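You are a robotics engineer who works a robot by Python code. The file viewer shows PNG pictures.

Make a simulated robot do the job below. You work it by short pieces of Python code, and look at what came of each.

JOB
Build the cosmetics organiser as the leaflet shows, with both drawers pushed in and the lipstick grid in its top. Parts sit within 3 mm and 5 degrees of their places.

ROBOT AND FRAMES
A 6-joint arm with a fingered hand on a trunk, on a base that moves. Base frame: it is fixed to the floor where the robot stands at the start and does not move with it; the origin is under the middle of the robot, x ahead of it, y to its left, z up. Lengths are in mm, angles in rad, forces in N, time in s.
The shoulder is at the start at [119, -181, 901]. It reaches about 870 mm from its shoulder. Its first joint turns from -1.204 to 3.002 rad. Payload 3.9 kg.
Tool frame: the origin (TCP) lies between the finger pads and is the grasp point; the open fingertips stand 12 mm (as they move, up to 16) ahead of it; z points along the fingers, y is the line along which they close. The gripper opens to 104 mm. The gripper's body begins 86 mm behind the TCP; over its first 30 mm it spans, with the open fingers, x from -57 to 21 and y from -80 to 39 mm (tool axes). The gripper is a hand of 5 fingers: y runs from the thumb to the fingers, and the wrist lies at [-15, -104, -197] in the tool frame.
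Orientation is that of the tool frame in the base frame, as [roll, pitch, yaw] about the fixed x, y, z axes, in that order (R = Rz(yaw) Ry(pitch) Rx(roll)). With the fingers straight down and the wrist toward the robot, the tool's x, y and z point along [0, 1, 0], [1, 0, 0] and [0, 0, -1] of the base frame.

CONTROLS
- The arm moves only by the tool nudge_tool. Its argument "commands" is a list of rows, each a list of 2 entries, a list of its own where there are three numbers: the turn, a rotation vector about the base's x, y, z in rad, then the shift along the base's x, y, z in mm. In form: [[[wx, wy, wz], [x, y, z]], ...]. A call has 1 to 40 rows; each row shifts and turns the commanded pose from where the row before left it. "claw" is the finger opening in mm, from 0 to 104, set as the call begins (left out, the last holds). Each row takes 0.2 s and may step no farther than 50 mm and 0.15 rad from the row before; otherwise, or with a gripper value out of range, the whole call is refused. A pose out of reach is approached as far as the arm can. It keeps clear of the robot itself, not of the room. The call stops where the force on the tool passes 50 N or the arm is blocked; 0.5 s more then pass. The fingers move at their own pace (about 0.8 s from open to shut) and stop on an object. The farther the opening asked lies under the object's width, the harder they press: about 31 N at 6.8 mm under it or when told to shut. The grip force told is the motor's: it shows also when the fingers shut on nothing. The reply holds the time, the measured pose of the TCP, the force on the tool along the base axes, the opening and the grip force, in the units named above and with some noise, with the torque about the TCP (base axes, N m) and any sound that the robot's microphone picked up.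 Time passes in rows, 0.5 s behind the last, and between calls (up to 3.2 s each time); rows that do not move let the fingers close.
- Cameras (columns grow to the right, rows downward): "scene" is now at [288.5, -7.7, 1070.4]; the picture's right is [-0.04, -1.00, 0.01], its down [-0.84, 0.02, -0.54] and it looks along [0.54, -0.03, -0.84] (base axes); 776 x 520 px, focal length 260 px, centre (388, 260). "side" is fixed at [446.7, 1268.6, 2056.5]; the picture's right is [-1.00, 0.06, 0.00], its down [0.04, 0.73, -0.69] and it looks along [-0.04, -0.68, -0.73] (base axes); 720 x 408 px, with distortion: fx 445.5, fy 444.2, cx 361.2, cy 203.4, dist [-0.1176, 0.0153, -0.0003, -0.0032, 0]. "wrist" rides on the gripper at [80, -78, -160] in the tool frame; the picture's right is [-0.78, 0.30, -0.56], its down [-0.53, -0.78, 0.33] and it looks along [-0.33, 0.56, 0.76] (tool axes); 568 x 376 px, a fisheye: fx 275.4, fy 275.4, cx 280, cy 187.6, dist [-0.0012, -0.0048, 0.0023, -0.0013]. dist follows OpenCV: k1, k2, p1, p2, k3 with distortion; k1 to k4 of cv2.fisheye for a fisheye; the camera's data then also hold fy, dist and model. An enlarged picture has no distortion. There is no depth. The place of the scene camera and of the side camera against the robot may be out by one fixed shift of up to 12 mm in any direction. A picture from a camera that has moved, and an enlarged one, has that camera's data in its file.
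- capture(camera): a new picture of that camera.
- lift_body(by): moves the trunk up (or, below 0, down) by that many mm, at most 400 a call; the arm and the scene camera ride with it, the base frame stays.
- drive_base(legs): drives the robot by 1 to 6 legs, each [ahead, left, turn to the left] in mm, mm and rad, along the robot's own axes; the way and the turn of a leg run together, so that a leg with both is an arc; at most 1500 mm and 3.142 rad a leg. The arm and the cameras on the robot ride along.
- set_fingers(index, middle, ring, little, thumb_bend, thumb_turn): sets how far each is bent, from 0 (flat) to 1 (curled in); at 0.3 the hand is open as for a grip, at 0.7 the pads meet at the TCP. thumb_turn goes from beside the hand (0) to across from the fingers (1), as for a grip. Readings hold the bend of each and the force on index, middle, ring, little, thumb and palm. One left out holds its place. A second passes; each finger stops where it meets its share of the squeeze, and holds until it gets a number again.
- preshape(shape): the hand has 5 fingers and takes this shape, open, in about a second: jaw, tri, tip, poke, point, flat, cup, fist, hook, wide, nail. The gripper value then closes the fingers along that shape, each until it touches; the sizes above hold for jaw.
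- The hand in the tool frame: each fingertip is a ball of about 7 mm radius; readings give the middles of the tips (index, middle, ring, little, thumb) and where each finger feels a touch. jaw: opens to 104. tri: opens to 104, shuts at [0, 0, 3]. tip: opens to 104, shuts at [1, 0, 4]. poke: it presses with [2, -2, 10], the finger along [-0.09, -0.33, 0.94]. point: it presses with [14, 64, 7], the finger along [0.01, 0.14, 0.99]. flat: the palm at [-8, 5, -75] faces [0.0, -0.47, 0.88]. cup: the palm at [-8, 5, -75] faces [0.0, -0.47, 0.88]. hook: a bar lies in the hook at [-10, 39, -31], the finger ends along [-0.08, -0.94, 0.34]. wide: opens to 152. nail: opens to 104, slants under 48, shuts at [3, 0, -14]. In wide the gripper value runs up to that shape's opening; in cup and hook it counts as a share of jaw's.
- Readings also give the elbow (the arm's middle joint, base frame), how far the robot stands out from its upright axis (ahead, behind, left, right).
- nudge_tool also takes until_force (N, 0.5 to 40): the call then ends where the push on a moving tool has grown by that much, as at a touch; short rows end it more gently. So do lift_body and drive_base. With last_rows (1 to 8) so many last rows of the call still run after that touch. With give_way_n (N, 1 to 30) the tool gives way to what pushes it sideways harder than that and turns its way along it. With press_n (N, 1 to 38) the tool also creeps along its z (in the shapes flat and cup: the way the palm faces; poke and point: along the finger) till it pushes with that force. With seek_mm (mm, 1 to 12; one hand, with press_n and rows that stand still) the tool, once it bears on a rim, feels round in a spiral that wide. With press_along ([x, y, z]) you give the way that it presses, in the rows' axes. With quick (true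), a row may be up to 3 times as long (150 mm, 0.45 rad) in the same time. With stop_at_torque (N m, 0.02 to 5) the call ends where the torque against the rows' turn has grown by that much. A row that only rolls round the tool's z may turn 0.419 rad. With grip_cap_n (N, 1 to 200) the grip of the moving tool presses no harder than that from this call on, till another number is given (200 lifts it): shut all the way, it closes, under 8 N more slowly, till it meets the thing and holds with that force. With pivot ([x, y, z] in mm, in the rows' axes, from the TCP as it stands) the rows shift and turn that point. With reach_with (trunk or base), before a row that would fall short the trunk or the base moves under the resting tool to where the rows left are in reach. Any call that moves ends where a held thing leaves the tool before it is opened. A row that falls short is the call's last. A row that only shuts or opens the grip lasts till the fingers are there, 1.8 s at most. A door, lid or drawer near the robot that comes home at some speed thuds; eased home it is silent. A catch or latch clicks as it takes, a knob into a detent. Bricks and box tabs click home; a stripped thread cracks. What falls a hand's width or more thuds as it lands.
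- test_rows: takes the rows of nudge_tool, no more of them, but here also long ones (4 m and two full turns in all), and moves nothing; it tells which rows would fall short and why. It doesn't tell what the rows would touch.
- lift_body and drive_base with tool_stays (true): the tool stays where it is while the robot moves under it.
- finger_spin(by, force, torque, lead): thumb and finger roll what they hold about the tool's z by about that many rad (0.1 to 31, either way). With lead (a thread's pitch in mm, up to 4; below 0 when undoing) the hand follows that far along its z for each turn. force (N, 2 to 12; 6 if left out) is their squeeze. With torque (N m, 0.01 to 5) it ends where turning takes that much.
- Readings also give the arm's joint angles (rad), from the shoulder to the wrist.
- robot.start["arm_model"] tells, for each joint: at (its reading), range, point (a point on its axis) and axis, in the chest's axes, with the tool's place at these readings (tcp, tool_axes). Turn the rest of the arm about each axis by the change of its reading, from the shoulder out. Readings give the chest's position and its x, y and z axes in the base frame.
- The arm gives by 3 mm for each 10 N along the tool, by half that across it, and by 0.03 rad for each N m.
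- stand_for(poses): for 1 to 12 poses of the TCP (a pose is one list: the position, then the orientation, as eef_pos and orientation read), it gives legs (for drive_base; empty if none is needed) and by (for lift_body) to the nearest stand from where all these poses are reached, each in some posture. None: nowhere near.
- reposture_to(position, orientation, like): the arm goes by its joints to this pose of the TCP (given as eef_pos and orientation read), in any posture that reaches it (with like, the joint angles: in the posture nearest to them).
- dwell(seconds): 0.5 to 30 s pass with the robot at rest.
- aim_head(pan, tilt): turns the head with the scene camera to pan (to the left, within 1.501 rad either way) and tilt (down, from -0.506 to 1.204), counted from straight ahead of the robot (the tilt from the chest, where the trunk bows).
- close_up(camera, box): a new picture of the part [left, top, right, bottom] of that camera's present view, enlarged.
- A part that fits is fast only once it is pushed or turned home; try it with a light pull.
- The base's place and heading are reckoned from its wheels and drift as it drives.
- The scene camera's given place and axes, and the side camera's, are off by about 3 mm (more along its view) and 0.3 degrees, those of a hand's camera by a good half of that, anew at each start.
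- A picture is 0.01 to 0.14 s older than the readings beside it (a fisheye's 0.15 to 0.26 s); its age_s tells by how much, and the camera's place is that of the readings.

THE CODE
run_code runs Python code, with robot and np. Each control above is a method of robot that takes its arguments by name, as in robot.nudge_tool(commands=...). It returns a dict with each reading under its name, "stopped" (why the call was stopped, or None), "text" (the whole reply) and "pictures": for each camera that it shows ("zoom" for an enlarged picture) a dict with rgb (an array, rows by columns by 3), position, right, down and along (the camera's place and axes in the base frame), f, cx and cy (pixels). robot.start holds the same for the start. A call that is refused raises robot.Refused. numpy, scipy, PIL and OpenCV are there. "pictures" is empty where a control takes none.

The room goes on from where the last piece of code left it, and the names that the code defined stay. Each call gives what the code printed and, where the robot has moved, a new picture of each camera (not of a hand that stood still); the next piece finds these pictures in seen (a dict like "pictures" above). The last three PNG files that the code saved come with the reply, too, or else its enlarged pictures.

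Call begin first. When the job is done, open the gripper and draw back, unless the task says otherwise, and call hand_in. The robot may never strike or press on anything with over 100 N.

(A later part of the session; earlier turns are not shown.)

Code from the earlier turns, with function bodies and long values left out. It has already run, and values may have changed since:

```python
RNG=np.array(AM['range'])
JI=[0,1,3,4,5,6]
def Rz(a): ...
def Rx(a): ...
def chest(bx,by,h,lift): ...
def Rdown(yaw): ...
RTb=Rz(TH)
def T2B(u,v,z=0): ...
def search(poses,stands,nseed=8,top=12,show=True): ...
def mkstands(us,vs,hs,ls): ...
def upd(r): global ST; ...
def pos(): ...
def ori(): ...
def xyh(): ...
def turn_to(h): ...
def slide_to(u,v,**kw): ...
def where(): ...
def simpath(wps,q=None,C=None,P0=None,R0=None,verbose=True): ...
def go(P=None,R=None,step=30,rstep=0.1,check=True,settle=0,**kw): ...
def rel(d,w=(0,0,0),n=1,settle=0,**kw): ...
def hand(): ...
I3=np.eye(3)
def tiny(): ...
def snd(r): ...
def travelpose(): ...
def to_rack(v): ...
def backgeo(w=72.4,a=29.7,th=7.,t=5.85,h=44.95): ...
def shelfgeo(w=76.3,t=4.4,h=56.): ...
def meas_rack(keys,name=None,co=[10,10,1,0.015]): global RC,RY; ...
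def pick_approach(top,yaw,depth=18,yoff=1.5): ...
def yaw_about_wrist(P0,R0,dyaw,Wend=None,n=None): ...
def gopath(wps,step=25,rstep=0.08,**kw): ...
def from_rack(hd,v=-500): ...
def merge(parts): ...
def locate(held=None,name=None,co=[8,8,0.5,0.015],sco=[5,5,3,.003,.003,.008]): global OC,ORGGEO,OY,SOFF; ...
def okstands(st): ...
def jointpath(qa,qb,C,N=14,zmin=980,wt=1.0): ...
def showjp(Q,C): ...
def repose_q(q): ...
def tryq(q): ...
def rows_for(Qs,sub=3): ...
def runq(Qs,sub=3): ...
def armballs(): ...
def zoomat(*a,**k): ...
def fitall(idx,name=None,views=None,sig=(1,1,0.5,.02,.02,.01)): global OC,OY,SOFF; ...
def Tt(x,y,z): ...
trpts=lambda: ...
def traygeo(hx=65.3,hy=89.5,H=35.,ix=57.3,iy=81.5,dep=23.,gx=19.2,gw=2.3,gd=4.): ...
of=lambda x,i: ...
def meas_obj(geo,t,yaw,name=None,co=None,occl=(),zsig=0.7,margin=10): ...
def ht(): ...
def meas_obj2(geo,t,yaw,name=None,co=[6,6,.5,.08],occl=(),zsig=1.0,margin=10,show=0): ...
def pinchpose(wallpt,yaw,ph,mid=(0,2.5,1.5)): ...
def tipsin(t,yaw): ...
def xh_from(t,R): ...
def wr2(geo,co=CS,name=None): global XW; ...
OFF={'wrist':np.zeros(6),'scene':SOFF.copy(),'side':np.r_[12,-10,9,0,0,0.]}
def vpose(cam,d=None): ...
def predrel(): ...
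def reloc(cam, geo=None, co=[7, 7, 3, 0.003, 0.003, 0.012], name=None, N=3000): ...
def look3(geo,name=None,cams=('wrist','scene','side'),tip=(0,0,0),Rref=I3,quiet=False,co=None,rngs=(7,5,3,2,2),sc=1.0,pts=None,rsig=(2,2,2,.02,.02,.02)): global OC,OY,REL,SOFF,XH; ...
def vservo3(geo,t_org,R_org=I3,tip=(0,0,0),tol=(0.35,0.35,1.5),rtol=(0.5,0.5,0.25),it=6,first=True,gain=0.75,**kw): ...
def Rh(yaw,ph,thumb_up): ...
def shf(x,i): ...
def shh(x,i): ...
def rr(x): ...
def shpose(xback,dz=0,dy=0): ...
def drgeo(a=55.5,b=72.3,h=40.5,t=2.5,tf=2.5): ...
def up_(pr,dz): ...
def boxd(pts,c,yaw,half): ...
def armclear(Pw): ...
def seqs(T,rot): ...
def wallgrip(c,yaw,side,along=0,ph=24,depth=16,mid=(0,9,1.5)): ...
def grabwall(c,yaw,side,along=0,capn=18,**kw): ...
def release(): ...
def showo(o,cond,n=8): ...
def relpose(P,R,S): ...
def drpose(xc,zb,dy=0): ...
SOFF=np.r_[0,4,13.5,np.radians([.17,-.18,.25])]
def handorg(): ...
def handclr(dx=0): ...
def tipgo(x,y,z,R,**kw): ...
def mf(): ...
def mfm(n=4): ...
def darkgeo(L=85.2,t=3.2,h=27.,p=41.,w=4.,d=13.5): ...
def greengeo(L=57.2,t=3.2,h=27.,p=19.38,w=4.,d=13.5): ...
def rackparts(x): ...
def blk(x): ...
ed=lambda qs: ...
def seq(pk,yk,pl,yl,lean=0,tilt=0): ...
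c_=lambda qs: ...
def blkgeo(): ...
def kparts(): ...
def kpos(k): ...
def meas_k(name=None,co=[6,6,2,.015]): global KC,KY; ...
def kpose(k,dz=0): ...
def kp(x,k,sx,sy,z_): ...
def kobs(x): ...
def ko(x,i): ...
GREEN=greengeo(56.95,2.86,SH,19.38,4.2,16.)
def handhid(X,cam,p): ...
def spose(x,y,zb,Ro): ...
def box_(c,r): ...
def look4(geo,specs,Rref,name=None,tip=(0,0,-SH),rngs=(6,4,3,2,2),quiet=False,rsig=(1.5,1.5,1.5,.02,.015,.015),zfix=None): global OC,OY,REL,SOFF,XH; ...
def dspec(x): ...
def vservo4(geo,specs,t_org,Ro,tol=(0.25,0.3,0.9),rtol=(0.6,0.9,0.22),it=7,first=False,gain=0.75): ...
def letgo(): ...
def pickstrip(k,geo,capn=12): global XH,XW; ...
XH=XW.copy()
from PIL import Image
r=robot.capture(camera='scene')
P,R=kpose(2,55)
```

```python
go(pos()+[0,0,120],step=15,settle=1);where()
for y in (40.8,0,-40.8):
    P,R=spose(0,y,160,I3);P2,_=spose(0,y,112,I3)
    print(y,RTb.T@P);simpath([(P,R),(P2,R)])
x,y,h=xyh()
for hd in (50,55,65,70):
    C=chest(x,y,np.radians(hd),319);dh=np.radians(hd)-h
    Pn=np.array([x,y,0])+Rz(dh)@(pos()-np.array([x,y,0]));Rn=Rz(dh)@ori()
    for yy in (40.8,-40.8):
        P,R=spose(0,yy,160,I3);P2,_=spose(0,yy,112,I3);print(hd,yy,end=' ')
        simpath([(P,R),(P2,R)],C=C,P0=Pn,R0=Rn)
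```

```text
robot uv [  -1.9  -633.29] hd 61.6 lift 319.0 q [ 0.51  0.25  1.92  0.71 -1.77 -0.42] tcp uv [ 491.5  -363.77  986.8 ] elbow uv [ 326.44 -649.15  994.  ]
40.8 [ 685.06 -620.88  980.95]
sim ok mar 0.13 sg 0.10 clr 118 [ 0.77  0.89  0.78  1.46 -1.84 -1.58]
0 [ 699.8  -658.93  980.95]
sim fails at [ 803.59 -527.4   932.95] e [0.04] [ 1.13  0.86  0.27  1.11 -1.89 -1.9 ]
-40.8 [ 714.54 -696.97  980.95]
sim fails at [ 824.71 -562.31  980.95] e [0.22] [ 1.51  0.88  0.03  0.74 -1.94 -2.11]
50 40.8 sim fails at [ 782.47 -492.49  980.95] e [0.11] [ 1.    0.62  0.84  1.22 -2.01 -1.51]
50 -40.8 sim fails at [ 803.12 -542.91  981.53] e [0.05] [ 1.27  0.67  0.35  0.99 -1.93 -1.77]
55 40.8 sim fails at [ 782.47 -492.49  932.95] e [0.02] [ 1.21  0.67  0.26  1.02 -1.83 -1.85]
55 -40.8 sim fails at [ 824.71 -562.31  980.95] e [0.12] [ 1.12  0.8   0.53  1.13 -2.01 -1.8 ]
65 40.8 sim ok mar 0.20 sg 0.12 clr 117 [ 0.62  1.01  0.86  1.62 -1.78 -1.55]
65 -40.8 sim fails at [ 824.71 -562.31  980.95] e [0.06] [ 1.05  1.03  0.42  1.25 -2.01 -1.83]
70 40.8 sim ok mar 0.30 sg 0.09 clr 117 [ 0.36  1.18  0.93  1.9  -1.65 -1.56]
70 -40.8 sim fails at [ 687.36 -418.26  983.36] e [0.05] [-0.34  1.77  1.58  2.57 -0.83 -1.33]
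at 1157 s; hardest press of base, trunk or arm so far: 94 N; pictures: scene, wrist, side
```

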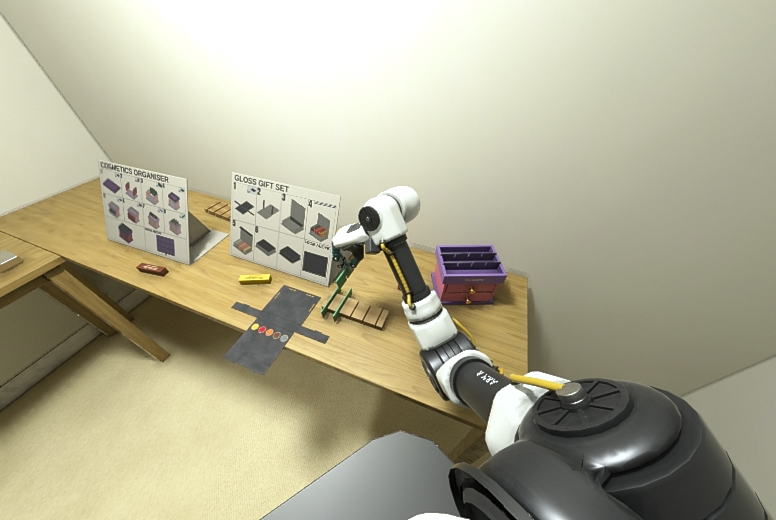

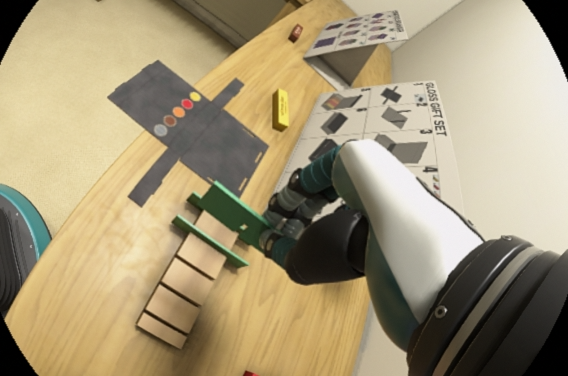

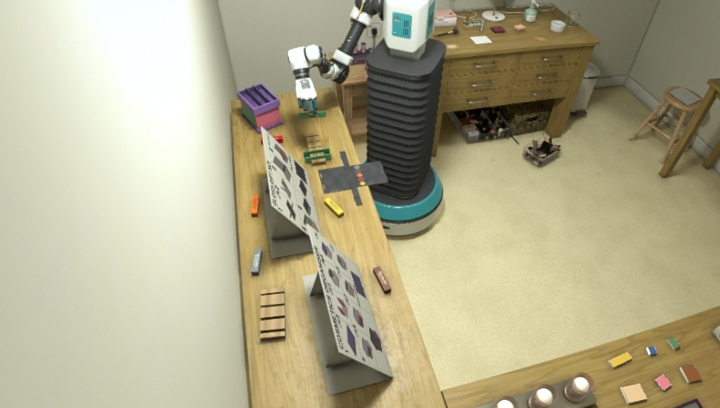

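```python
st=okstands(mkstands([0,15],[-620,-660,-700,-730],[45,55,60,65,70,80,90],[230,260,290,320,350]))
for y in (-40.8,0,40.8):
    print('y',y);o=search([spose(0,y,170,I3),spose(0,y,140,I3),spose(0,y,110,I3)],st,nseed=10,top=10)
```

```text
y -40.8
uv [  15. -730.] hd 70 lift 290 clr 88 mar 0.13 sg 0.08 [ 0.71  1.14  0.48 -1.57  1.87  1.3 ] [ 0.71  1.08  0.34 -1.63  1.81  1.16]
uv [  15. -730.] hd 70 lift 230 clr 88 mar 0.33 sg 0.11 [-0.57  1.78  0.79 -0.17  1.55  1.16] [-0.82  1.81  0.81  0.03  1.47  1.01]
uv [  15. -700.] hd 70 lift 230 clr 88 mar 0.39 sg 0.09 [-0.46  1.71  0.74 -0.29  1.62  1.17] [-0.76  1.74  0.77 -0.06  1.52  1.01]
uv [  15. -660.] hd 70 lift 230 clr 88 mar 0.28 sg 0.05 [-0.3   1.62  0.66 -0.47  1.73  1.17] [-0.68  1.67  0.69 -0.16  1.6   0.99]
uv [  15. -730.] hd 65 lift 230 clr 88 mar 0.15 sg 0.14 [-0.81  1.96  0.79  0.09  1.53  1.07] [-1.01  1.98  0.8   0.24  1.47  0.94]
uv [  15. -700.] hd 65 lift 230 clr 88 mar 0.17 sg 0.13 [-0.76  1.9   0.77  0.02  1.58  1.06] [-0.98  1.92  0.78  0.18  1.51  0.93]
uv [  -0. -700.] hd 70 lift 230 clr 88 mar 0.15 sg 0.09 [-0.74  1.81  0.63 -0.03  1.67  1.06] [-1.01  1.83  0.65  0.19  1.59  0.92]
uv [  15. -660.] hd 65 lift 230 clr 88 mar 0.19 sg 0.11 [-0.71  1.83  0.71 -0.06  1.65  1.04] [-0.96  1.86  0.72  0.13  1.58  0.9 ]
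uv [  15. -620.] hd 65 lift 230 clr 88 mar 0.17 sg 0.09 [-0.7   1.78  0.62 -0.11  1.74  1.  ] [-0.98  1.81  0.64  0.11  1.66  0.86]
uv [  -0. -730.] hd 80 lift 320 clr 88 mar 0.36 sg 0.05 [-0.05  1.51  0.78  2.4  -1.57 -1.68] [ 0.23  1.3   0.66  2.06 -1.64 -1.72]
y 0
uv [  15. -730.] hd 70 lift 290 clr 103 mar 0.20 sg 0.13 [ 0.64  1.11  0.63 -1.5   1.81  1.43] [ 0.61  1.05  0.53 -1.53  1.75  1.3 ]
uv [  15. -700.] hd 70 lift 290 clr 103 mar 0.20 sg 0.12 [ 0.54  1.17  0.64 -1.39  1.8   1.39] [ 0.52  1.1   0.54 -1.44  1.75  1.27]
uv [  15. -660.] hd 70 lift 290 clr 103 mar 0.21 sg 0.09 [ 0.37  1.26  0.64 -1.23  1.79  1.33] [ 0.39  1.17  0.54 -1.32  1.76  1.21]
uv [  15. -730.] hd 70 lift 320 clr 103 mar 0.23 sg 0.11 [ 0.64  1.07  0.56 -1.54  1.78  1.36] [ 0.65  1.    0.4  -1.61  1.72  1.21]
uv [  15. -700.] hd 70 lift 320 clr 103 mar 0.22 sg 0.10 [ 0.54  1.13  0.58 -1.44  1.78  1.33] [ 0.57  1.05  0.42 -1.53  1.74  1.18]
uv [  15. -660.] hd 70 lift 320 clr 103 mar 0.22 sg 0.09 [ 0.4   1.2   0.57 -1.31  1.79  1.27] [ 0.47  1.1   0.41 -1.44  1.76  1.13]
uv [  15. -700.] hd 70 lift 230 clr 103 mar 0.49 sg 0.10 [-0.39  1.71  0.89 -0.34  1.51  1.26] [-0.66  1.74  0.91 -0.13  1.41  1.09]
uv [  15. -730.] hd 70 lift 230 clr 103 mar 0.40 sg 0.13 [-0.52  1.8   0.92 -0.19  1.44  1.23] [-0.76  1.83  0.94 -0.    1.36  1.07]
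uv [  15. -620.] hd 70 lift 320 clr 103 mar 0.21 sg 0.07 [ 0.26  1.26  0.54 -1.18  1.8   1.19] [ 0.4   1.15  0.36 -1.38  1.79  1.05]
uv [  -0. -700.] hd 70 lift 230 clr 103 mar 0.31 sg 0.12 [-0.6   1.8   0.8  -0.13  1.54  1.16] [-0.84  1.83  0.82  0.06  1.46  1.01]
y 40.8
uv [  15. -700.] hd 70 lift 290 clr 118 mar 0.26 sg 0.15 [ 0.52  1.13  0.76 -1.38  1.75  1.5 ] [ 0.48  1.07  0.68 -1.42  1.69  1.39]
uv [  15. -660.] hd 70 lift 290 clr 118 mar 0.29 sg 0.11 [ 0.34  1.24  0.78 -1.19  1.71  1.44] [ 0.33  1.15  0.7  -1.27  1.68  1.33]
uv [  15. -730.] hd 70 lift 320 clr 118 mar 0.28 sg 0.14 [ 0.62  1.02  0.67 -1.54  1.73  1.46] [ 0.61  0.96  0.54 -1.58  1.67  1.33]
uv [  15. -700.] hd 70 lift 320 clr 118 mar 0.28 sg 0.14 [ 0.51  1.09  0.7  -1.43  1.72  1.44] [ 0.51  1.01  0.58 -1.49  1.68  1.31]
uv [  15. -660.] hd 70 lift 320 clr 118 mar 0.30 sg 0.12 [ 0.35  1.18  0.73 -1.27  1.71  1.39] [ 0.38  1.08  0.6  -1.36  1.68  1.26]
uv [  15. -730.] hd 70 lift 350 clr 118 mar 0.30 sg 0.12 [ 0.62  0.98  0.6  -1.57  1.7   1.39] [ 0.65  0.91  0.41 -1.65  1.65  1.23]
uv [  15. -700.] hd 70 lift 350 clr 118 mar 0.30 sg 0.12 [ 0.51  1.04  0.63 -1.47  1.7   1.37] [ 0.56  0.96  0.45 -1.56  1.66  1.21]
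uv [  15. -700.] hd 70 lift 230 clr 118 mar 0.51 sg 0.12 [-0.4   1.75  1.   -0.31  1.4   1.31] [-0.64  1.78  1.02 -0.13  1.3   1.14]
uv [  15. -620.] hd 70 lift 350 clr 118 mar 0.32 sg 0.11 [ 0.22  1.2   0.66 -1.18  1.69  1.26] [ 0.33  1.08  0.48 -1.35  1.69  1.12]
uv [  15. -730.] hd 70 lift 230 clr 118 mar 0.41 sg 0.16 [-0.54  1.85  1.03 -0.14  1.34  1.27] [-0.75  1.87  1.04  0.02  1.25  1.1 ]
at 1157 s; hardest press of base, trunk or arm so far: 94 N; pictures: none, as the robot has not moved
```

```python
st=okstands(mkstands([-40,0],[-450,-500,-550,-600,-650,-700],[-30,-15,0,15,30,45,60],[150,200,250,300,350,400]))
RN=Rz(np.pi)
o=search([spose(0,0,170,RN),spose(0,40.8,140,RN),spose(0,40.8,110,RN),spose(0,-40.8,140,RN),spose(0,-40.8,110,RN)],st,nseed=10,top=25)
print(RNG[JI])
```

```text
uv [ -40. -550.] hd 45 lift 400 clr 148 mar 0.48 sg 0.16 [ 0.78  0.26  0.81 -0.64 -1.53  1.51] [ 0.81  0.3   0.54 -0.63 -1.31  1.62]
uv [  -0. -450.] hd 30 lift 350 clr 148 mar 0.44 sg 0.28 [ 0.79  0.14  1.04 -0.69 -1.56  1.25] [ 0.77  0.2   0.85 -0.65 -1.38  1.35]
uv [ -40. -450.] hd 30 lift 300 clr 148 mar 0.46 sg 0.21 [ 0.99  0.15  0.85 -0.69 -1.54  1.23] [ 0.98  0.21  0.66 -0.66 -1.36  1.32]
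uv [ -40. -450.] hd 45 lift 400 clr 148 mar 0.49 sg 0.20 [ 0.63  0.45  0.99 -0.45 -1.52  1.42] [ 0.66  0.47  0.7  -0.46 -1.28  1.51]
uv [  -0. -450.] hd 30 lift 400 clr 148 mar 0.45 sg 0.20 [ 0.75  0.13  0.91 -0.7  -1.45  1.35] [ 0.78  0.19  0.63 -0.7  -1.23  1.48]
uv [ -40. -500.] hd 30 lift 300 clr 148 mar 0.39 sg 0.19 [ 1.04  0.06  0.77 -0.76 -1.55  1.3 ] [ 1.02  0.13  0.59 -0.73 -1.38  1.39]
uv [ -40. -600.] hd 45 lift 350 clr 148 mar 0.37 sg 0.21 [ 0.9   0.18  0.82 -0.71 -1.64  1.47] [ 0.87  0.24  0.66 -0.66 -1.46  1.56]
uv [  -0. -550.] hd 30 lift 400 clr 148 mar 0.38 sg 0.19 [ 0.82  0.12  1.05  2.43  1.62 -1.93] [ 0.85  0.18  0.79  2.47  1.41 -1.82]
uv [  -0. -650.] hd 45 lift 400 clr 148 mar 0.38 sg 0.17 [ 0.81  0.07  0.79 -0.78 -1.63  1.59] [ 0.79  0.13  0.62 -0.74 -1.46  1.69]
uv [ -40. -500.] hd 45 lift 400 clr 148 mar 0.47 sg 0.19 [ 0.7   0.35  0.92 -0.55 -1.53  1.45] [ 0.72  0.39  0.65 -0.54 -1.31  1.56]
uv [ -40. -500.] hd 60 lift 250 clr 148 mar 0.39 sg 0.15 [-0.41  2.02  1.33 -1.85  1.41 -1.2 ] [-0.56  1.96  1.23 -1.88  1.25 -1.19]
uv [   0. -500.] hd 30 lift 400 clr 148 mar 0.37 sg 0.18 [ 0.8   0.04  0.83 -0.78 -1.46  1.42] [ 0.83  0.11  0.55 -0.77 -1.25  1.55]
uv [   0. -500.] hd 30 lift 350 clr 148 mar 0.37 sg 0.26 [ 0.83  0.04  0.96 -0.77 -1.57  1.31] [ 0.81  0.11  0.79 -0.73 -1.4   1.41]
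uv [ -40. -450.] hd 45 lift 350 clr 148 mar 0.36 sg 0.26 [ 0.66  0.48  1.12 -0.43 -1.64  1.34] [ 0.64  0.52  0.92 -0.4  -1.44  1.42]
uv [   0. -600.] hd 45 lift 400 clr 148 mar 0.36 sg 0.25 [ 0.71  0.15  0.96 -0.71 -1.65  1.51] [ 0.69  0.21  0.79 -0.66 -1.47  1.61]
uv [ -40. -550.] hd 60 lift 200 clr 148 mar 0.36 sg 0.17 [-0.29  2.05  1.76  1.29 -1.59  2.3 ] [-0.36  1.88  1.7   1.11 -1.54  2.29]
uv [  -0. -450.] hd 45 lift 400 clr 148 mar 0.36 sg 0.30 [ 0.47  0.46  1.24 -0.41 -1.65  1.42] [ 0.45  0.49  1.03 -0.38 -1.44  1.51]
uv [ -40. -500.] hd 45 lift 350 clr 148 mar 0.36 sg 0.26 [ 0.74  0.38  1.05 -0.54 -1.65  1.36] [ 0.7   0.42  0.87 -0.49 -1.46  1.45]
uv [  -0. -550.] hd 45 lift 400 clr 148 mar 0.35 sg 0.29 [ 0.63  0.24  1.08 -0.63 -1.66  1.46] [ 0.6   0.3   0.91 -0.58 -1.48  1.56]
uv [   0. -500.] hd 45 lift 400 clr 148 mar 0.35 sg 0.30 [ 0.55  0.35  1.18 -0.53 -1.66  1.43] [ 0.52  0.39  0.98 -0.48 -1.46  1.52]
uv [ -40. -450.] hd 15 lift 250 clr 148 mar 0.35 sg 0.14 [ 1.24  0.02  0.9   2.43  1.61 -2.2 ] [ 1.25  0.08  0.68  2.47  1.42 -2.1 ]
uv [  -0. -450.] hd 30 lift 300 clr 148 mar 0.35 sg 0.32 [ 0.85  0.15  1.13 -0.69 -1.66  1.16] [ 0.8   0.21  0.99 -0.63 -1.5   1.25]
uv [ -40. -450.] hd 30 lift 250 clr 148 mar 0.34 sg 0.28 [ 1.06  0.16  0.98 -0.69 -1.66  1.12] [ 1.01  0.23  0.86 -0.63 -1.5   1.2 ]
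uv [   0. -500.] hd 30 lift 300 clr 148 mar 0.34 sg 0.31 [ 0.89  0.05  1.06 -0.78 -1.67  1.21] [ 0.84  0.12  0.94 -0.71 -1.52  1.29]
uv [ -40. -500.] hd 30 lift 250 clr 148 mar 0.34 sg 0.26 [ 1.1   0.07  0.9  -0.77 -1.67  1.18] [ 1.05  0.14  0.81 -0.71 -1.52  1.25]
[[-1.15  2.97]
 [-0.4   2.57]
 [ 0.03  2.51]
 [-2.86  2.86]
 [-2.01  2.01]
 [-3.    3.  ]]
at 1157 s; hardest press of base, trunk or arm so far: 94 N; pictures: none, as the robot has not moved
```

```python
def midpose(hd,uv,z): return (T2B(*uv,z),Rdown(np.radians(hd))@Rx(0.1))
st=okstands(mkstands([-20,0],[-480,-520,-560,-600,-633],[40,45,50,55,60],[280,320,360,400]))
wp=[kpose(0,0),kpose(1,0),kpose(1,150),midpose(70,(540,-420),990),midpose(30,(600,-500),990),midpose(-15,(660,-580),990),spose(0,0,170,RN),spose(0,40.8,140,RN),spose(0,40.8,110,RN),spose(0,-40.8,140,RN),spose(0,-40.8,110,RN)]
o=search(wp,st,nseed=12,top=20)
```

```text
uv [ -20. -520.] hd 45 lift 400 clr 148 mar 0.35 sg 0.25 [ 0.56 -0.05  0.98  0.58 -1.19 -1.13] [ 0.64  0.36  0.81 -0.54 -1.4   1.55]
uv [ -20. -480.] hd 45 lift 400 clr 148 mar 0.35 sg 0.26 [ 0.47  0.01  1.13  0.63 -1.25 -1.12] [ 0.59  0.43  0.86 -0.47 -1.38  1.52]
uv [ -20. -480.] hd 50 lift 400 clr 148 mar 0.34 sg 0.28 [ 0.39  0.1   1.24  0.69 -1.25 -1.05] [ 0.46  0.54  0.98 -0.35 -1.45  1.56]
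uv [ -20. -560.] hd 50 lift 400 clr 148 mar 0.34 sg 0.25 [ 0.59 -0.03  0.93  0.58 -1.12 -1.08] [ 0.6   0.39  0.86 -0.51 -1.47  1.59]
uv [ -20. -520.] hd 50 lift 400 clr 148 mar 0.34 sg 0.27 [ 0.48  0.03  1.1   0.62 -1.2  -1.06] [ 0.53  0.46  0.93 -0.43 -1.47  1.57]
uv [  -0. -480.] hd 45 lift 400 clr 148 mar 0.32 sg 0.30 [ 0.4  -0.02  1.23  0.6  -1.28 -1.09] [ 0.5   0.43  1.01 -0.44 -1.46  1.52]
uv [ -20. -600.] hd 50 lift 400 clr 148 mar 0.32 sg 0.15 [ 0.74 -0.08  0.66  0.57 -1.01 -1.11] [ 0.68  0.31  0.77 -0.58 -1.47  1.63]
uv [  -0. -520.] hd 45 lift 400 clr 148 mar 0.32 sg 0.30 [ 0.49 -0.08  1.09  0.54 -1.22 -1.1 ] [ 0.55  0.36  0.96 -0.52 -1.47  1.54]
uv [ -20. -480.] hd 40 lift 400 clr 148 mar 0.32 sg 0.22 [ 0.54 -0.07  1.01  0.58 -1.24 -1.19] [ 0.7   0.33  0.72 -0.58 -1.31  1.51]
uv [ -20. -633.] hd 55 lift 400 clr 148 mar 0.30 sg 0.11 [ 0.78 -0.04  0.58  0.59 -0.94 -1.08] [ 0.64  0.36  0.81 -0.54 -1.53  1.67]
uv [ -20. -560.] hd 45 lift 400 clr 148 mar 0.29 sg 0.19 [ 0.68 -0.11  0.77  0.55 -1.09 -1.15] [ 0.71  0.29  0.72 -0.61 -1.4   1.59]
uv [   0. -600.] hd 50 lift 400 clr 148 mar 0.29 sg 0.22 [ 0.64 -0.11  0.83  0.51 -1.06 -1.05] [ 0.59  0.31  0.92 -0.57 -1.54  1.61]
uv [  -0. -480.] hd 40 lift 400 clr 148 mar 0.29 sg 0.28 [ 0.47 -0.1   1.12  0.54 -1.27 -1.16] [ 0.6   0.33  0.89 -0.55 -1.39  1.49]
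uv [ -20. -600.] hd 55 lift 400 clr 148 mar 0.28 sg 0.22 [ 0.63 -0.    0.85  0.59 -1.06 -1.03] [ 0.57  0.42  0.9  -0.48 -1.54  1.64]
uv [   0. -560.] hd 50 lift 400 clr 148 mar 0.28 sg 0.30 [ 0.52 -0.06  1.04  0.54 -1.15 -1.04] [ 0.52  0.38  1.01 -0.49 -1.54  1.59]
uv [  -0. -480.] hd 50 lift 400 clr 148 mar 0.28 sg 0.28 [ 0.33  0.07  1.33  0.65 -1.26 -1.02] [ 0.37  0.55  1.12 -0.32 -1.52  1.57]
uv [ -20. -480.] hd 55 lift 400 clr 148 mar 0.28 sg 0.22 [ 0.31  0.19  1.33  0.75 -1.22 -0.98] [ 0.31  0.66  1.09 -0.2  -1.51  1.63]
uv [  -0. -520.] hd 50 lift 400 clr 148 mar 0.28 sg 0.31 [ 0.42  0.    1.2   0.59 -1.22 -1.03] [ 0.44  0.46  1.07 -0.41 -1.54  1.57]
uv [ -20. -633.] hd 50 lift 360 clr 148 mar 0.27 sg 0.18 [ 0.79 -0.13  0.73  0.49 -1.07 -1.01] [ 0.74  0.28  0.84 -0.62 -1.58  1.58]
uv [ -20. -520.] hd 55 lift 400 clr 148 mar 0.27 sg 0.28 [ 0.4   0.12  1.21  0.68 -1.19 -0.99] [ 0.4   0.58  1.05 -0.3  -1.53  1.62]
at 1157 s; hardest press of base, trunk or arm so far: 94 N; pictures: none, as the robot has not moved
```

```python
go(*midpose(60,(520,-450),1000),step=20,rstep=0.08);where()
upd(robot.lift_body(by=61));turn_to(np.radians(47));slide_to(-20,-540);where();ht()
wp=[midpose(30,(570,-500),1020),midpose(-15,(630,-570),1000),spose(0,-40.8,170,RN),spose(0,-40.8,110,RN)]
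simpath(wp)
```

```text
robot uv [  -1.9  -633.29] hd 61.6 lift 319.0 q [ 0.43  0.29  2.09  0.3  -1.93  0.17] tcp uv [ 519.08 -449.77  999.  ] elbow uv [ 322.76 -676.93  979.4 ]
robot uv [ -14.62 -538.44] hd 46.5 lift 380.0 q [ 0.42  0.28  2.06  0.29 -1.92  0.16] tcp uv [ 538.55 -493.72 1058.9 ] elbow uv [ 282.5  -660.49 1048.2 ]
fingers gap 0.0 bend [0.66, 0.69, 0.95, 0.96, 0.73, 1.0] ff [6.2, 4.5, 0.0, 0.0, 10.8, 0.0] tips [[7.6, 12.9, 3.8], [-10.4, 9.9, 2.3], [-25.1, -6.9, -55.9], [-37.6, -8.0, -61.7], [2.4, -1.2, 0.9]]
   F [-0.4, 1.1, 0.2] M [0.01, 0.0, -0.03] [[8.3, 6.6, 3.5], [-9.8, 4.9, 0.6], None, None, [0.3, 4.0, 1.8]]
sim ok mar 0.15 sg 0.29 clr 148 [ 0.61  0.37  0.94 -0.52 -1.5   1.52]
at 1164 s; hardest press of base, trunk or arm so far: 94 N; pictures: scene, wrist, side
```

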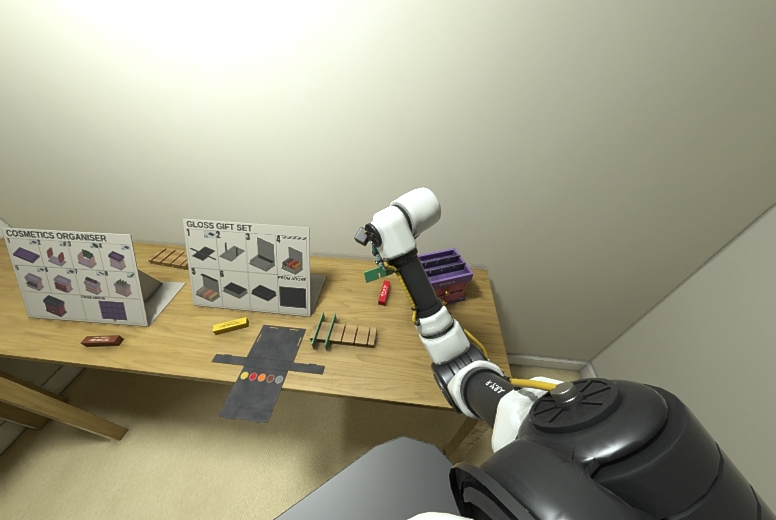

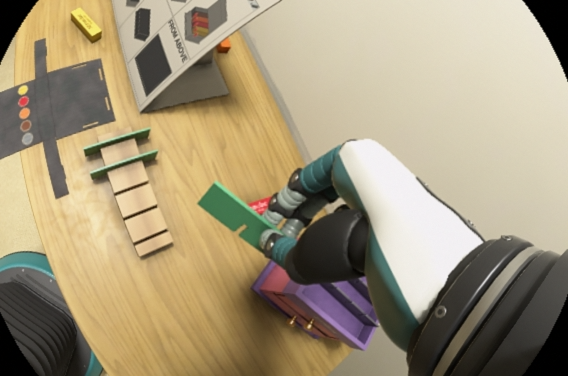

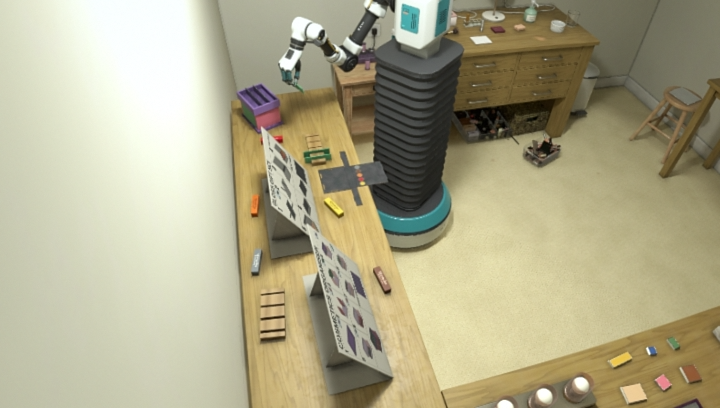

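```python
go(*wp[0],step=20,rstep=0.08);go(*wp[1],step=20,rstep=0.08);go(*spose(0,-40.8,175,RN),step=20,rstep=0.08,settle=2);where()
upd(robot.aim_head(pan=-0.7,tilt=0.7))
XW=XH.copy();wr2(GREEN,co=[1.5,2,1.5,.05,.03,.04]);XH=XW.copy()
locate(held=GREEN,name='ab')
```

```text
robot uv [ -14.58 -538.75] hd 46.4 lift 380.0 q [ 0.63  0.4   1.13 -0.51 -1.67  1.41] tcp uv [ 711.63 -690.97  997.1 ] elbow uv [ 341.35 -661.32 1093.1 ]
1171.3 ih [-1.    5.1  -3.28] [11.43 -1.75  8.35] world [ 822.19 -561.2   999.45] ypr [-149.63    0.27   -1.1 ] [(135, 0.2, 0.99), (67, 0.2, 0.99)]
fit [(690, 0.3, 0.95)] coarse 0.84 org [ 802.4  -524.38  795.24] 31.43 delta [ 0.29  0.84 -0.63]
fit [(345, 0.3, 0.84)] coarse 0.78 SOFF [-1.87  3.68 12.69] [0.26 0.05 0.02]
at 1171 s; hardest press of base, trunk or arm so far: 94 N; pictures: scene, wrist, side, a.png, b.png
```

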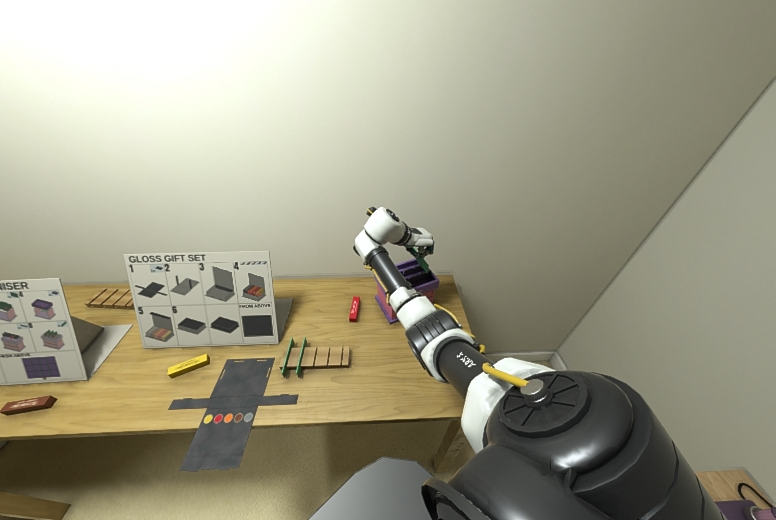

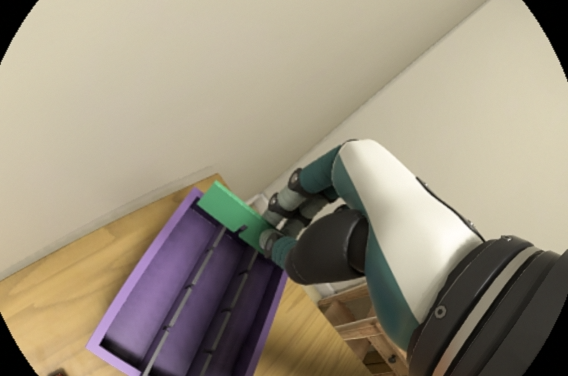

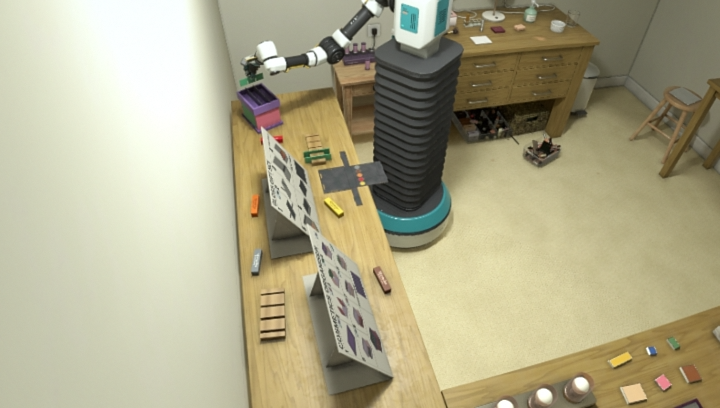

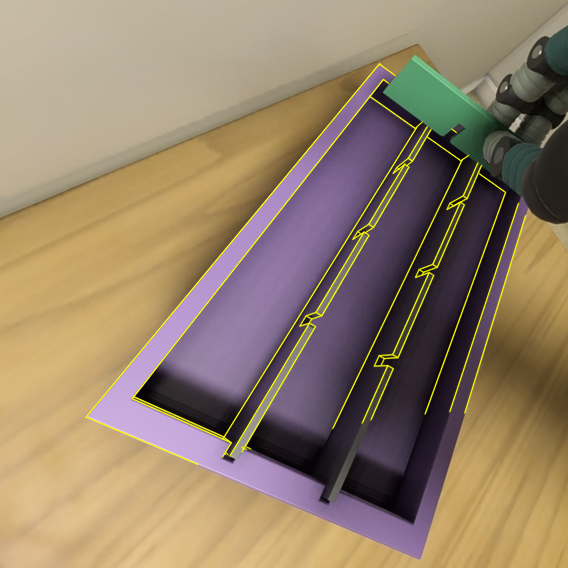

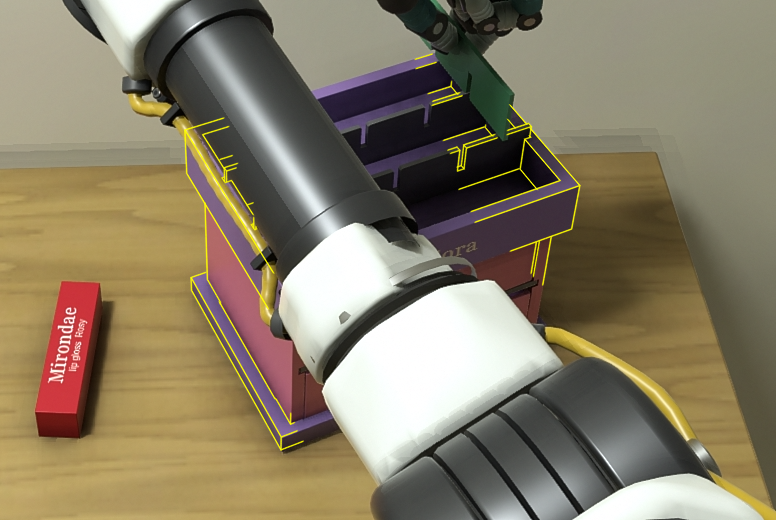

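```python
OFF['wrist']=np.zeros(6);OFF['scene']=SOFF.copy()
go(*spose(0,-41.3,146,RN),step=8,settle=2,until_force=2.5)
reloc('side',GREEN)
def gspec(y): return [('wrist',box_((0,0,135),(68,92,28))),('wrist',box_((22,y,135),(14,14,22))),('wrist',box_((56,y,135),(12,14,22))),('scene',box_((0,y*0.7,135),(68,55,35))),('side',box_((0,0,130),(66,90,35)))]
look4(GREEN,gspec(-40.8),RN,name='a--bc')
```

```text
fit [(497, 0.27, 0.89)] side coarse 0.80 [15.04 28.18 10.69] [0.28 0.21 1.14]
tip [ -0.12 -42.16 144.84] rot [0.21 0.18 0.88] sd [0.11 0.29 0.31] [0.94, 0.79, 0.87, 0.91, 0.96] | ih [-1.48  5.49 -2.49] [11.55 -1.34  8.12]
at 1173 s; hardest press of base, trunk or arm so far: 94 N; pictures: scene, wrist, side, a.png, b.png, c.png
```

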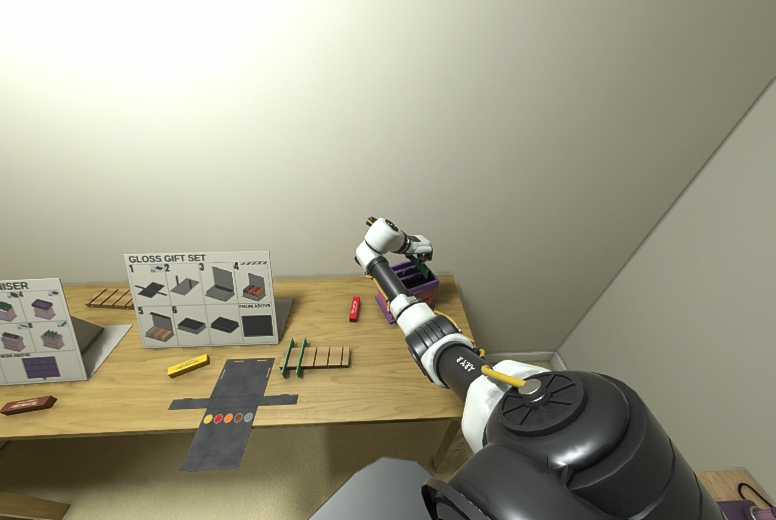

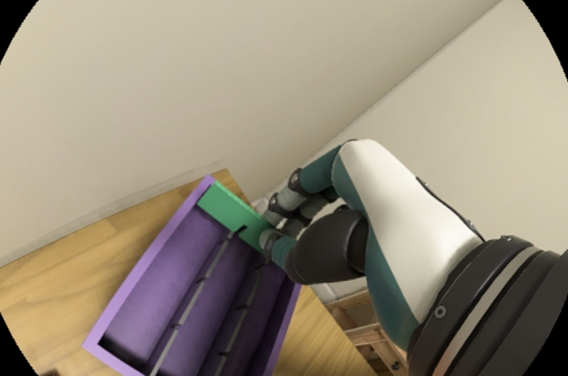

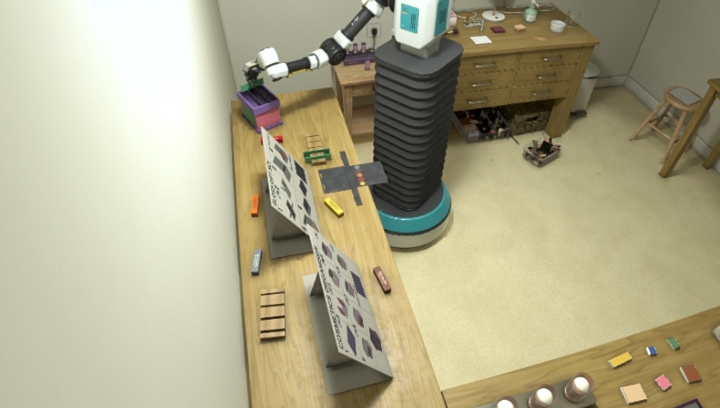

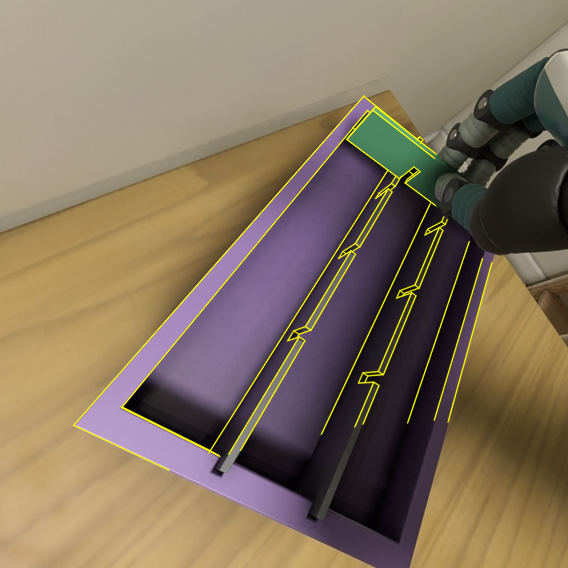

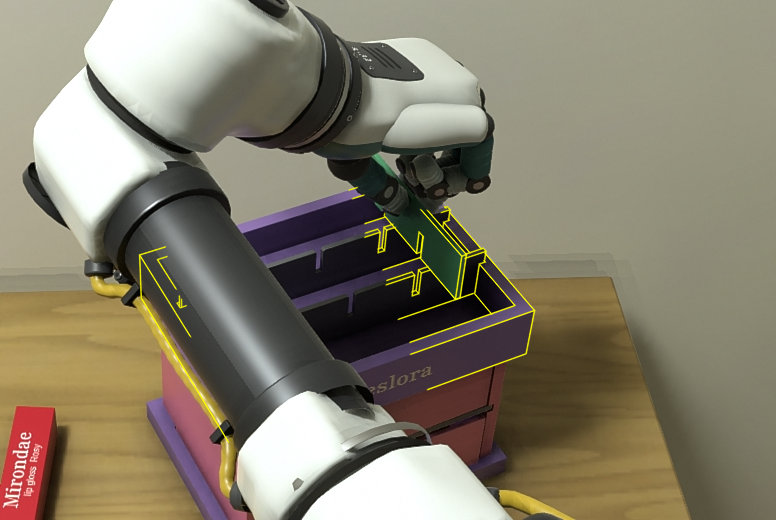

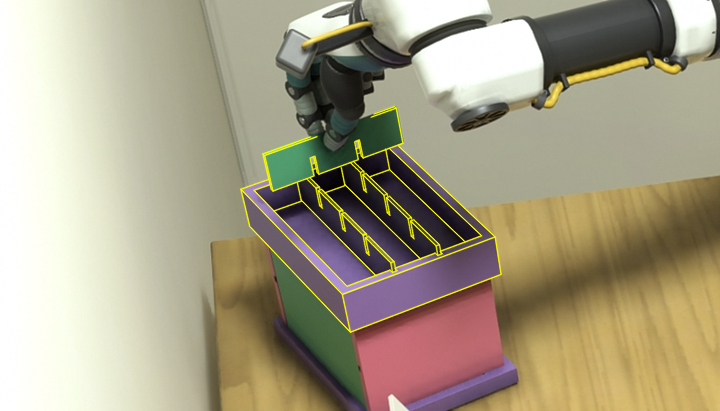

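```python
print(vservo4(GREEN,gspec(-40.8),[0,-41.3,135],RN,tol=(0.25,0.35,0.9),rtol=(0.7,0.7,0.5)))
look4(GREEN,gspec(-40.8),RN,name='-a-bc')
```

```text
err [-0.12 -0.86  9.84] [0.21 0.18 0.88] [0.94, 0.79, 0.87, 0.91, 0.96]
  err [-0.96 -0.86  0.02] [ 0.19  0.59 -0.44] [0.92, 0.84, 0.76, 0.94, 0.97]
  err [-0.05 -0.22  0.02] [ 0.22  0.41 -0.39] [0.92, 0.86, 0.79, 0.91, 0.96]
True
tip [ -0.04 -41.56 134.92] rot [ 0.19  0.41 -0.42] sd [0.1  0.26 0.29] [0.94, 0.88, 0.81, 0.88, 0.96] | ih [-1.28  5.64 -2.3 ] [11.72 -1.73  8.41]
at 1176 s; hardest press of base, trunk or arm so far: 94 N; pictures: scene, wrist, side, a.png, b.png, c.png
```

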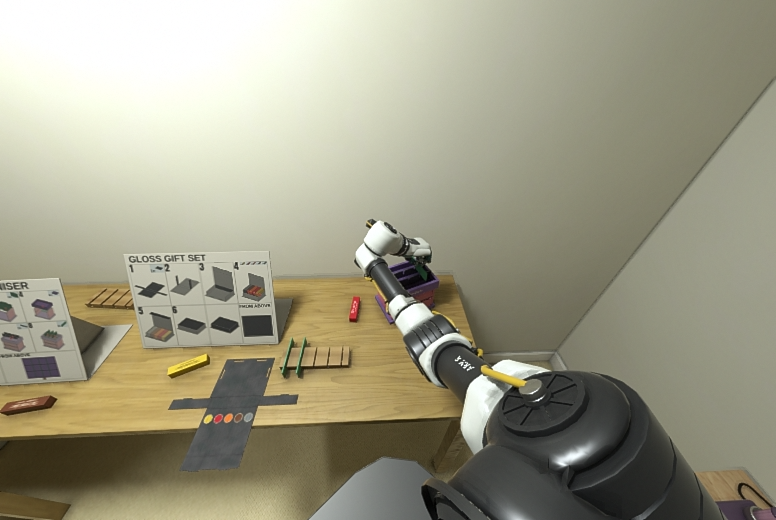

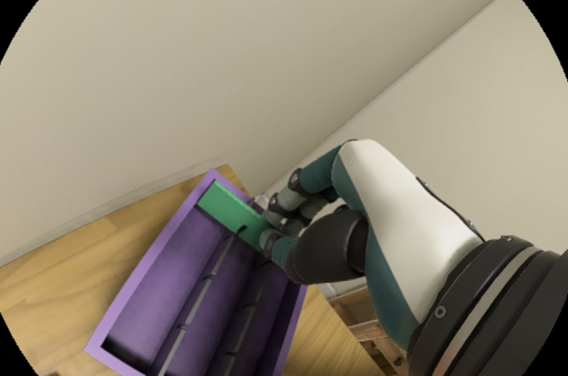

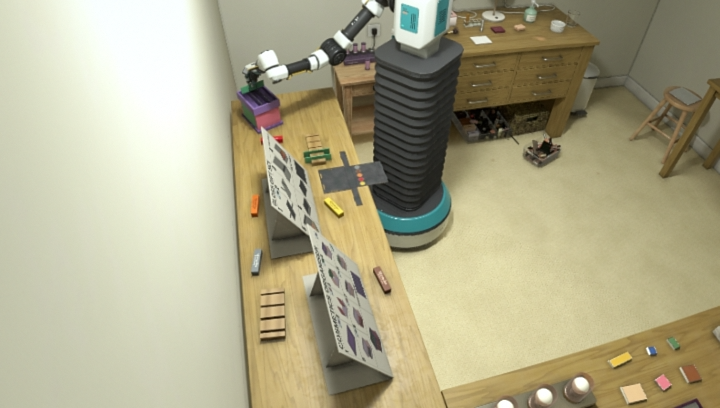

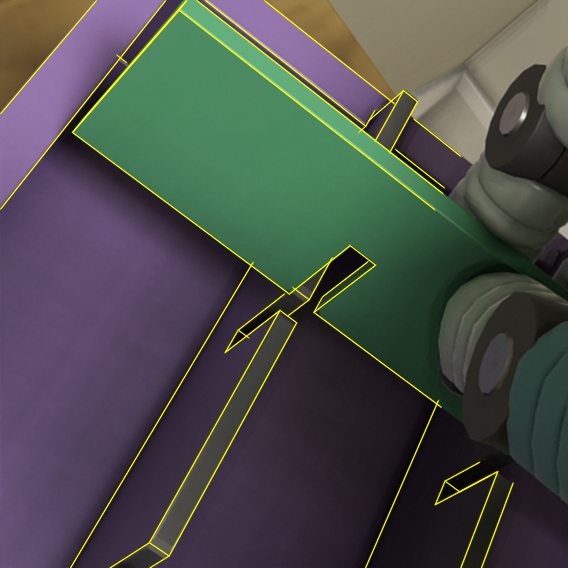

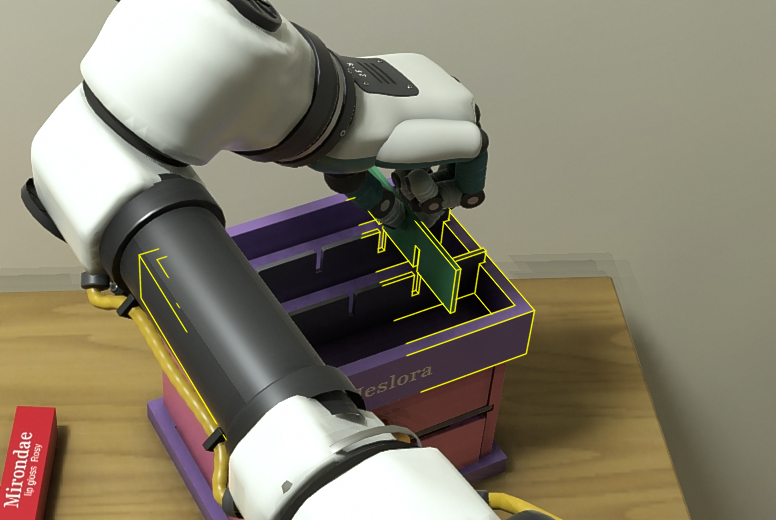

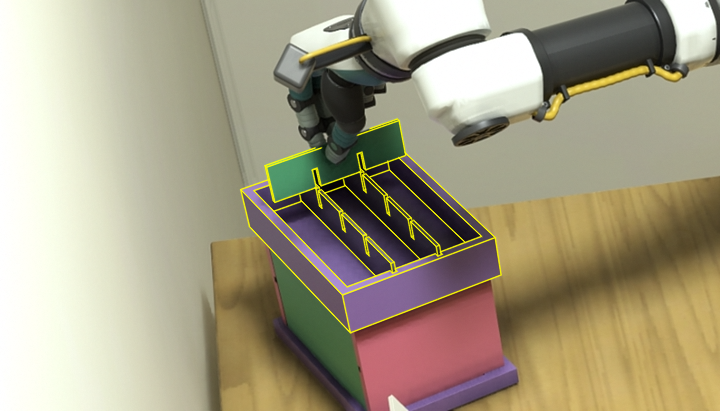

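```python
def down(mm,f=2.0):
    rel([0,0,-mm],n=max(1,int(np.ceil(mm/1.5))),until_force=f,settle=2);print('stop',ST['stopped'],'F',ST['force'] if 'force' in ST else '', 'ff',ST['finger forces'])
down(8);tp,w=look4(GREEN,gspec(-40.8),RN,rngs=(5,3,2))
print(vservo4(GREEN,gspec(-40.8),[0,-41.3,tp[2]],RN,tol=(0.3,0.35,0.9),rtol=(0.8,0.8,0.6),it=3))
look4(GREEN,gspec(-40.8),RN,name='-a-b-')
```

```text
stop None F [0.3, -0.1, -0.5] ff [6.2, 4.6, 0.0, 0.0, 11.0, 0.1]
tip [  0.01 -41.87 127.05] rot [ 0.1   0.39 -0.45] sd [0.1  0.26 0.29] [0.93, 0.87, 0.79, 0.95, 0.98] | ih [-1.21  5.47 -2.62] [11.66 -1.72  8.46]
  err [ 0.01 -0.57  0.  ] [ 0.1   0.39 -0.45] [0.93, 0.87, 0.79, 0.95, 0.98]
  err [-0.19  0.4  -0.29] [ 0.05  0.43 -0.37] [0.92, 0.89, 0.85, 0.93, 0.98]
  err [0.36 0.05 0.77] [ 0.08  0.32 -0.38] [0.89, 0.89, 0.9, 0.96, 0.97]
  err [ 0.87 -0.18  0.46] [ 0.18  0.33 -0.36] [0.9, 0.93, 0.95, 0.95, 0.98]
False
tip [  0.85 -41.38 127.6 ] rot [ 0.18  0.28 -0.33] sd [0.1  0.28 0.31] [0.94, 0.91, 0.91, 0.95, 0.98] | ih [-1.19  5.46 -2.65] [11.71 -1.63  8.36]
at 1181 s; hardest press of base, trunk or arm so far: 94 N; pictures: scene, wrist, side, a.png, b.png
```

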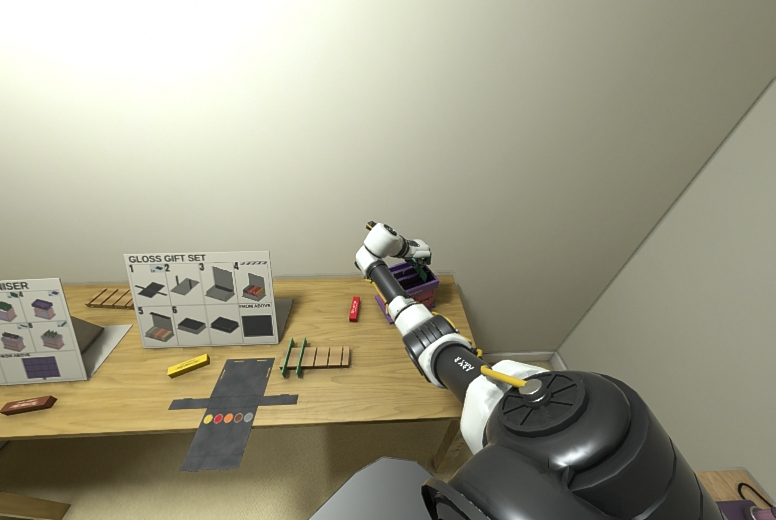

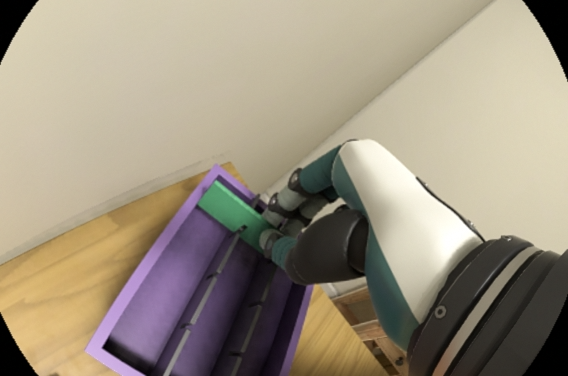

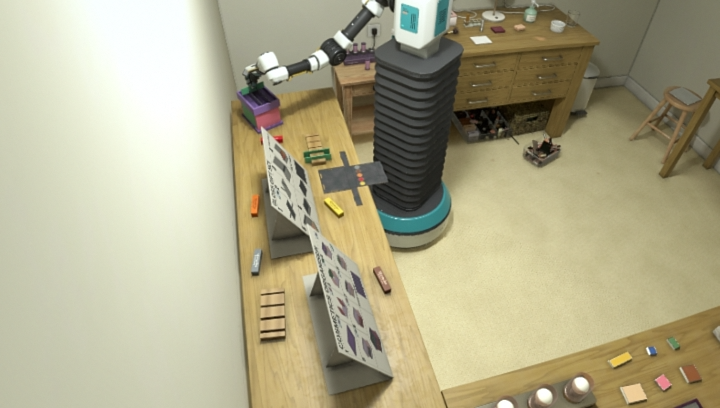

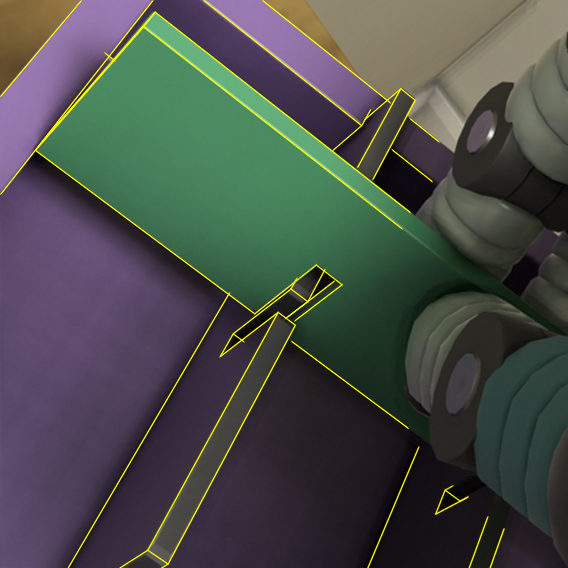

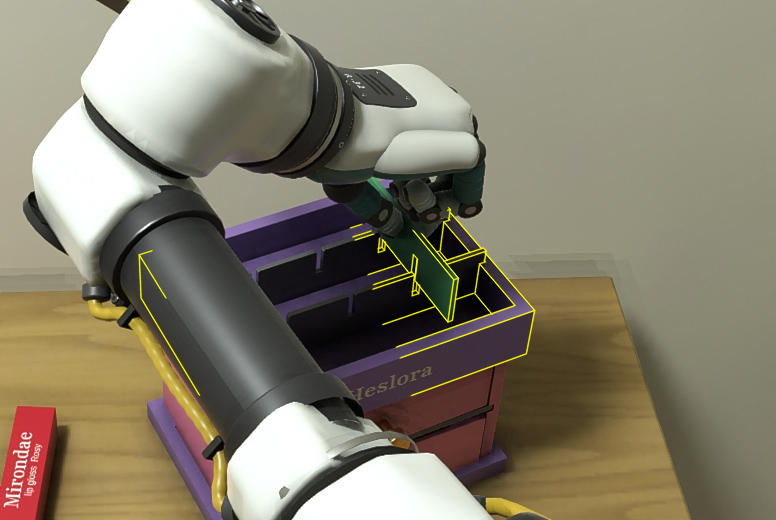

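```python
print(vservo4(GREEN,gspec(-40.8),[0,-41.3,126.5],RN,tol=(0.3,0.5,1.2),rtol=(0.8,0.8,0.6),it=5,gain=0.7));tiny()
```

```text
err [ 0.85 -0.08  1.1 ] [ 0.18  0.28 -0.33] [0.94, 0.91, 0.91, 0.95, 0.98]
  err [-0.08 -0.34 -0.09] [ 0.12  0.36 -0.39] [0.9, 0.86, 0.87, 0.94, 0.98]
True
at 1182 s; hardest press of base, trunk or arm so far: 94 N; pictures: scene, wrist, side, t.png
```

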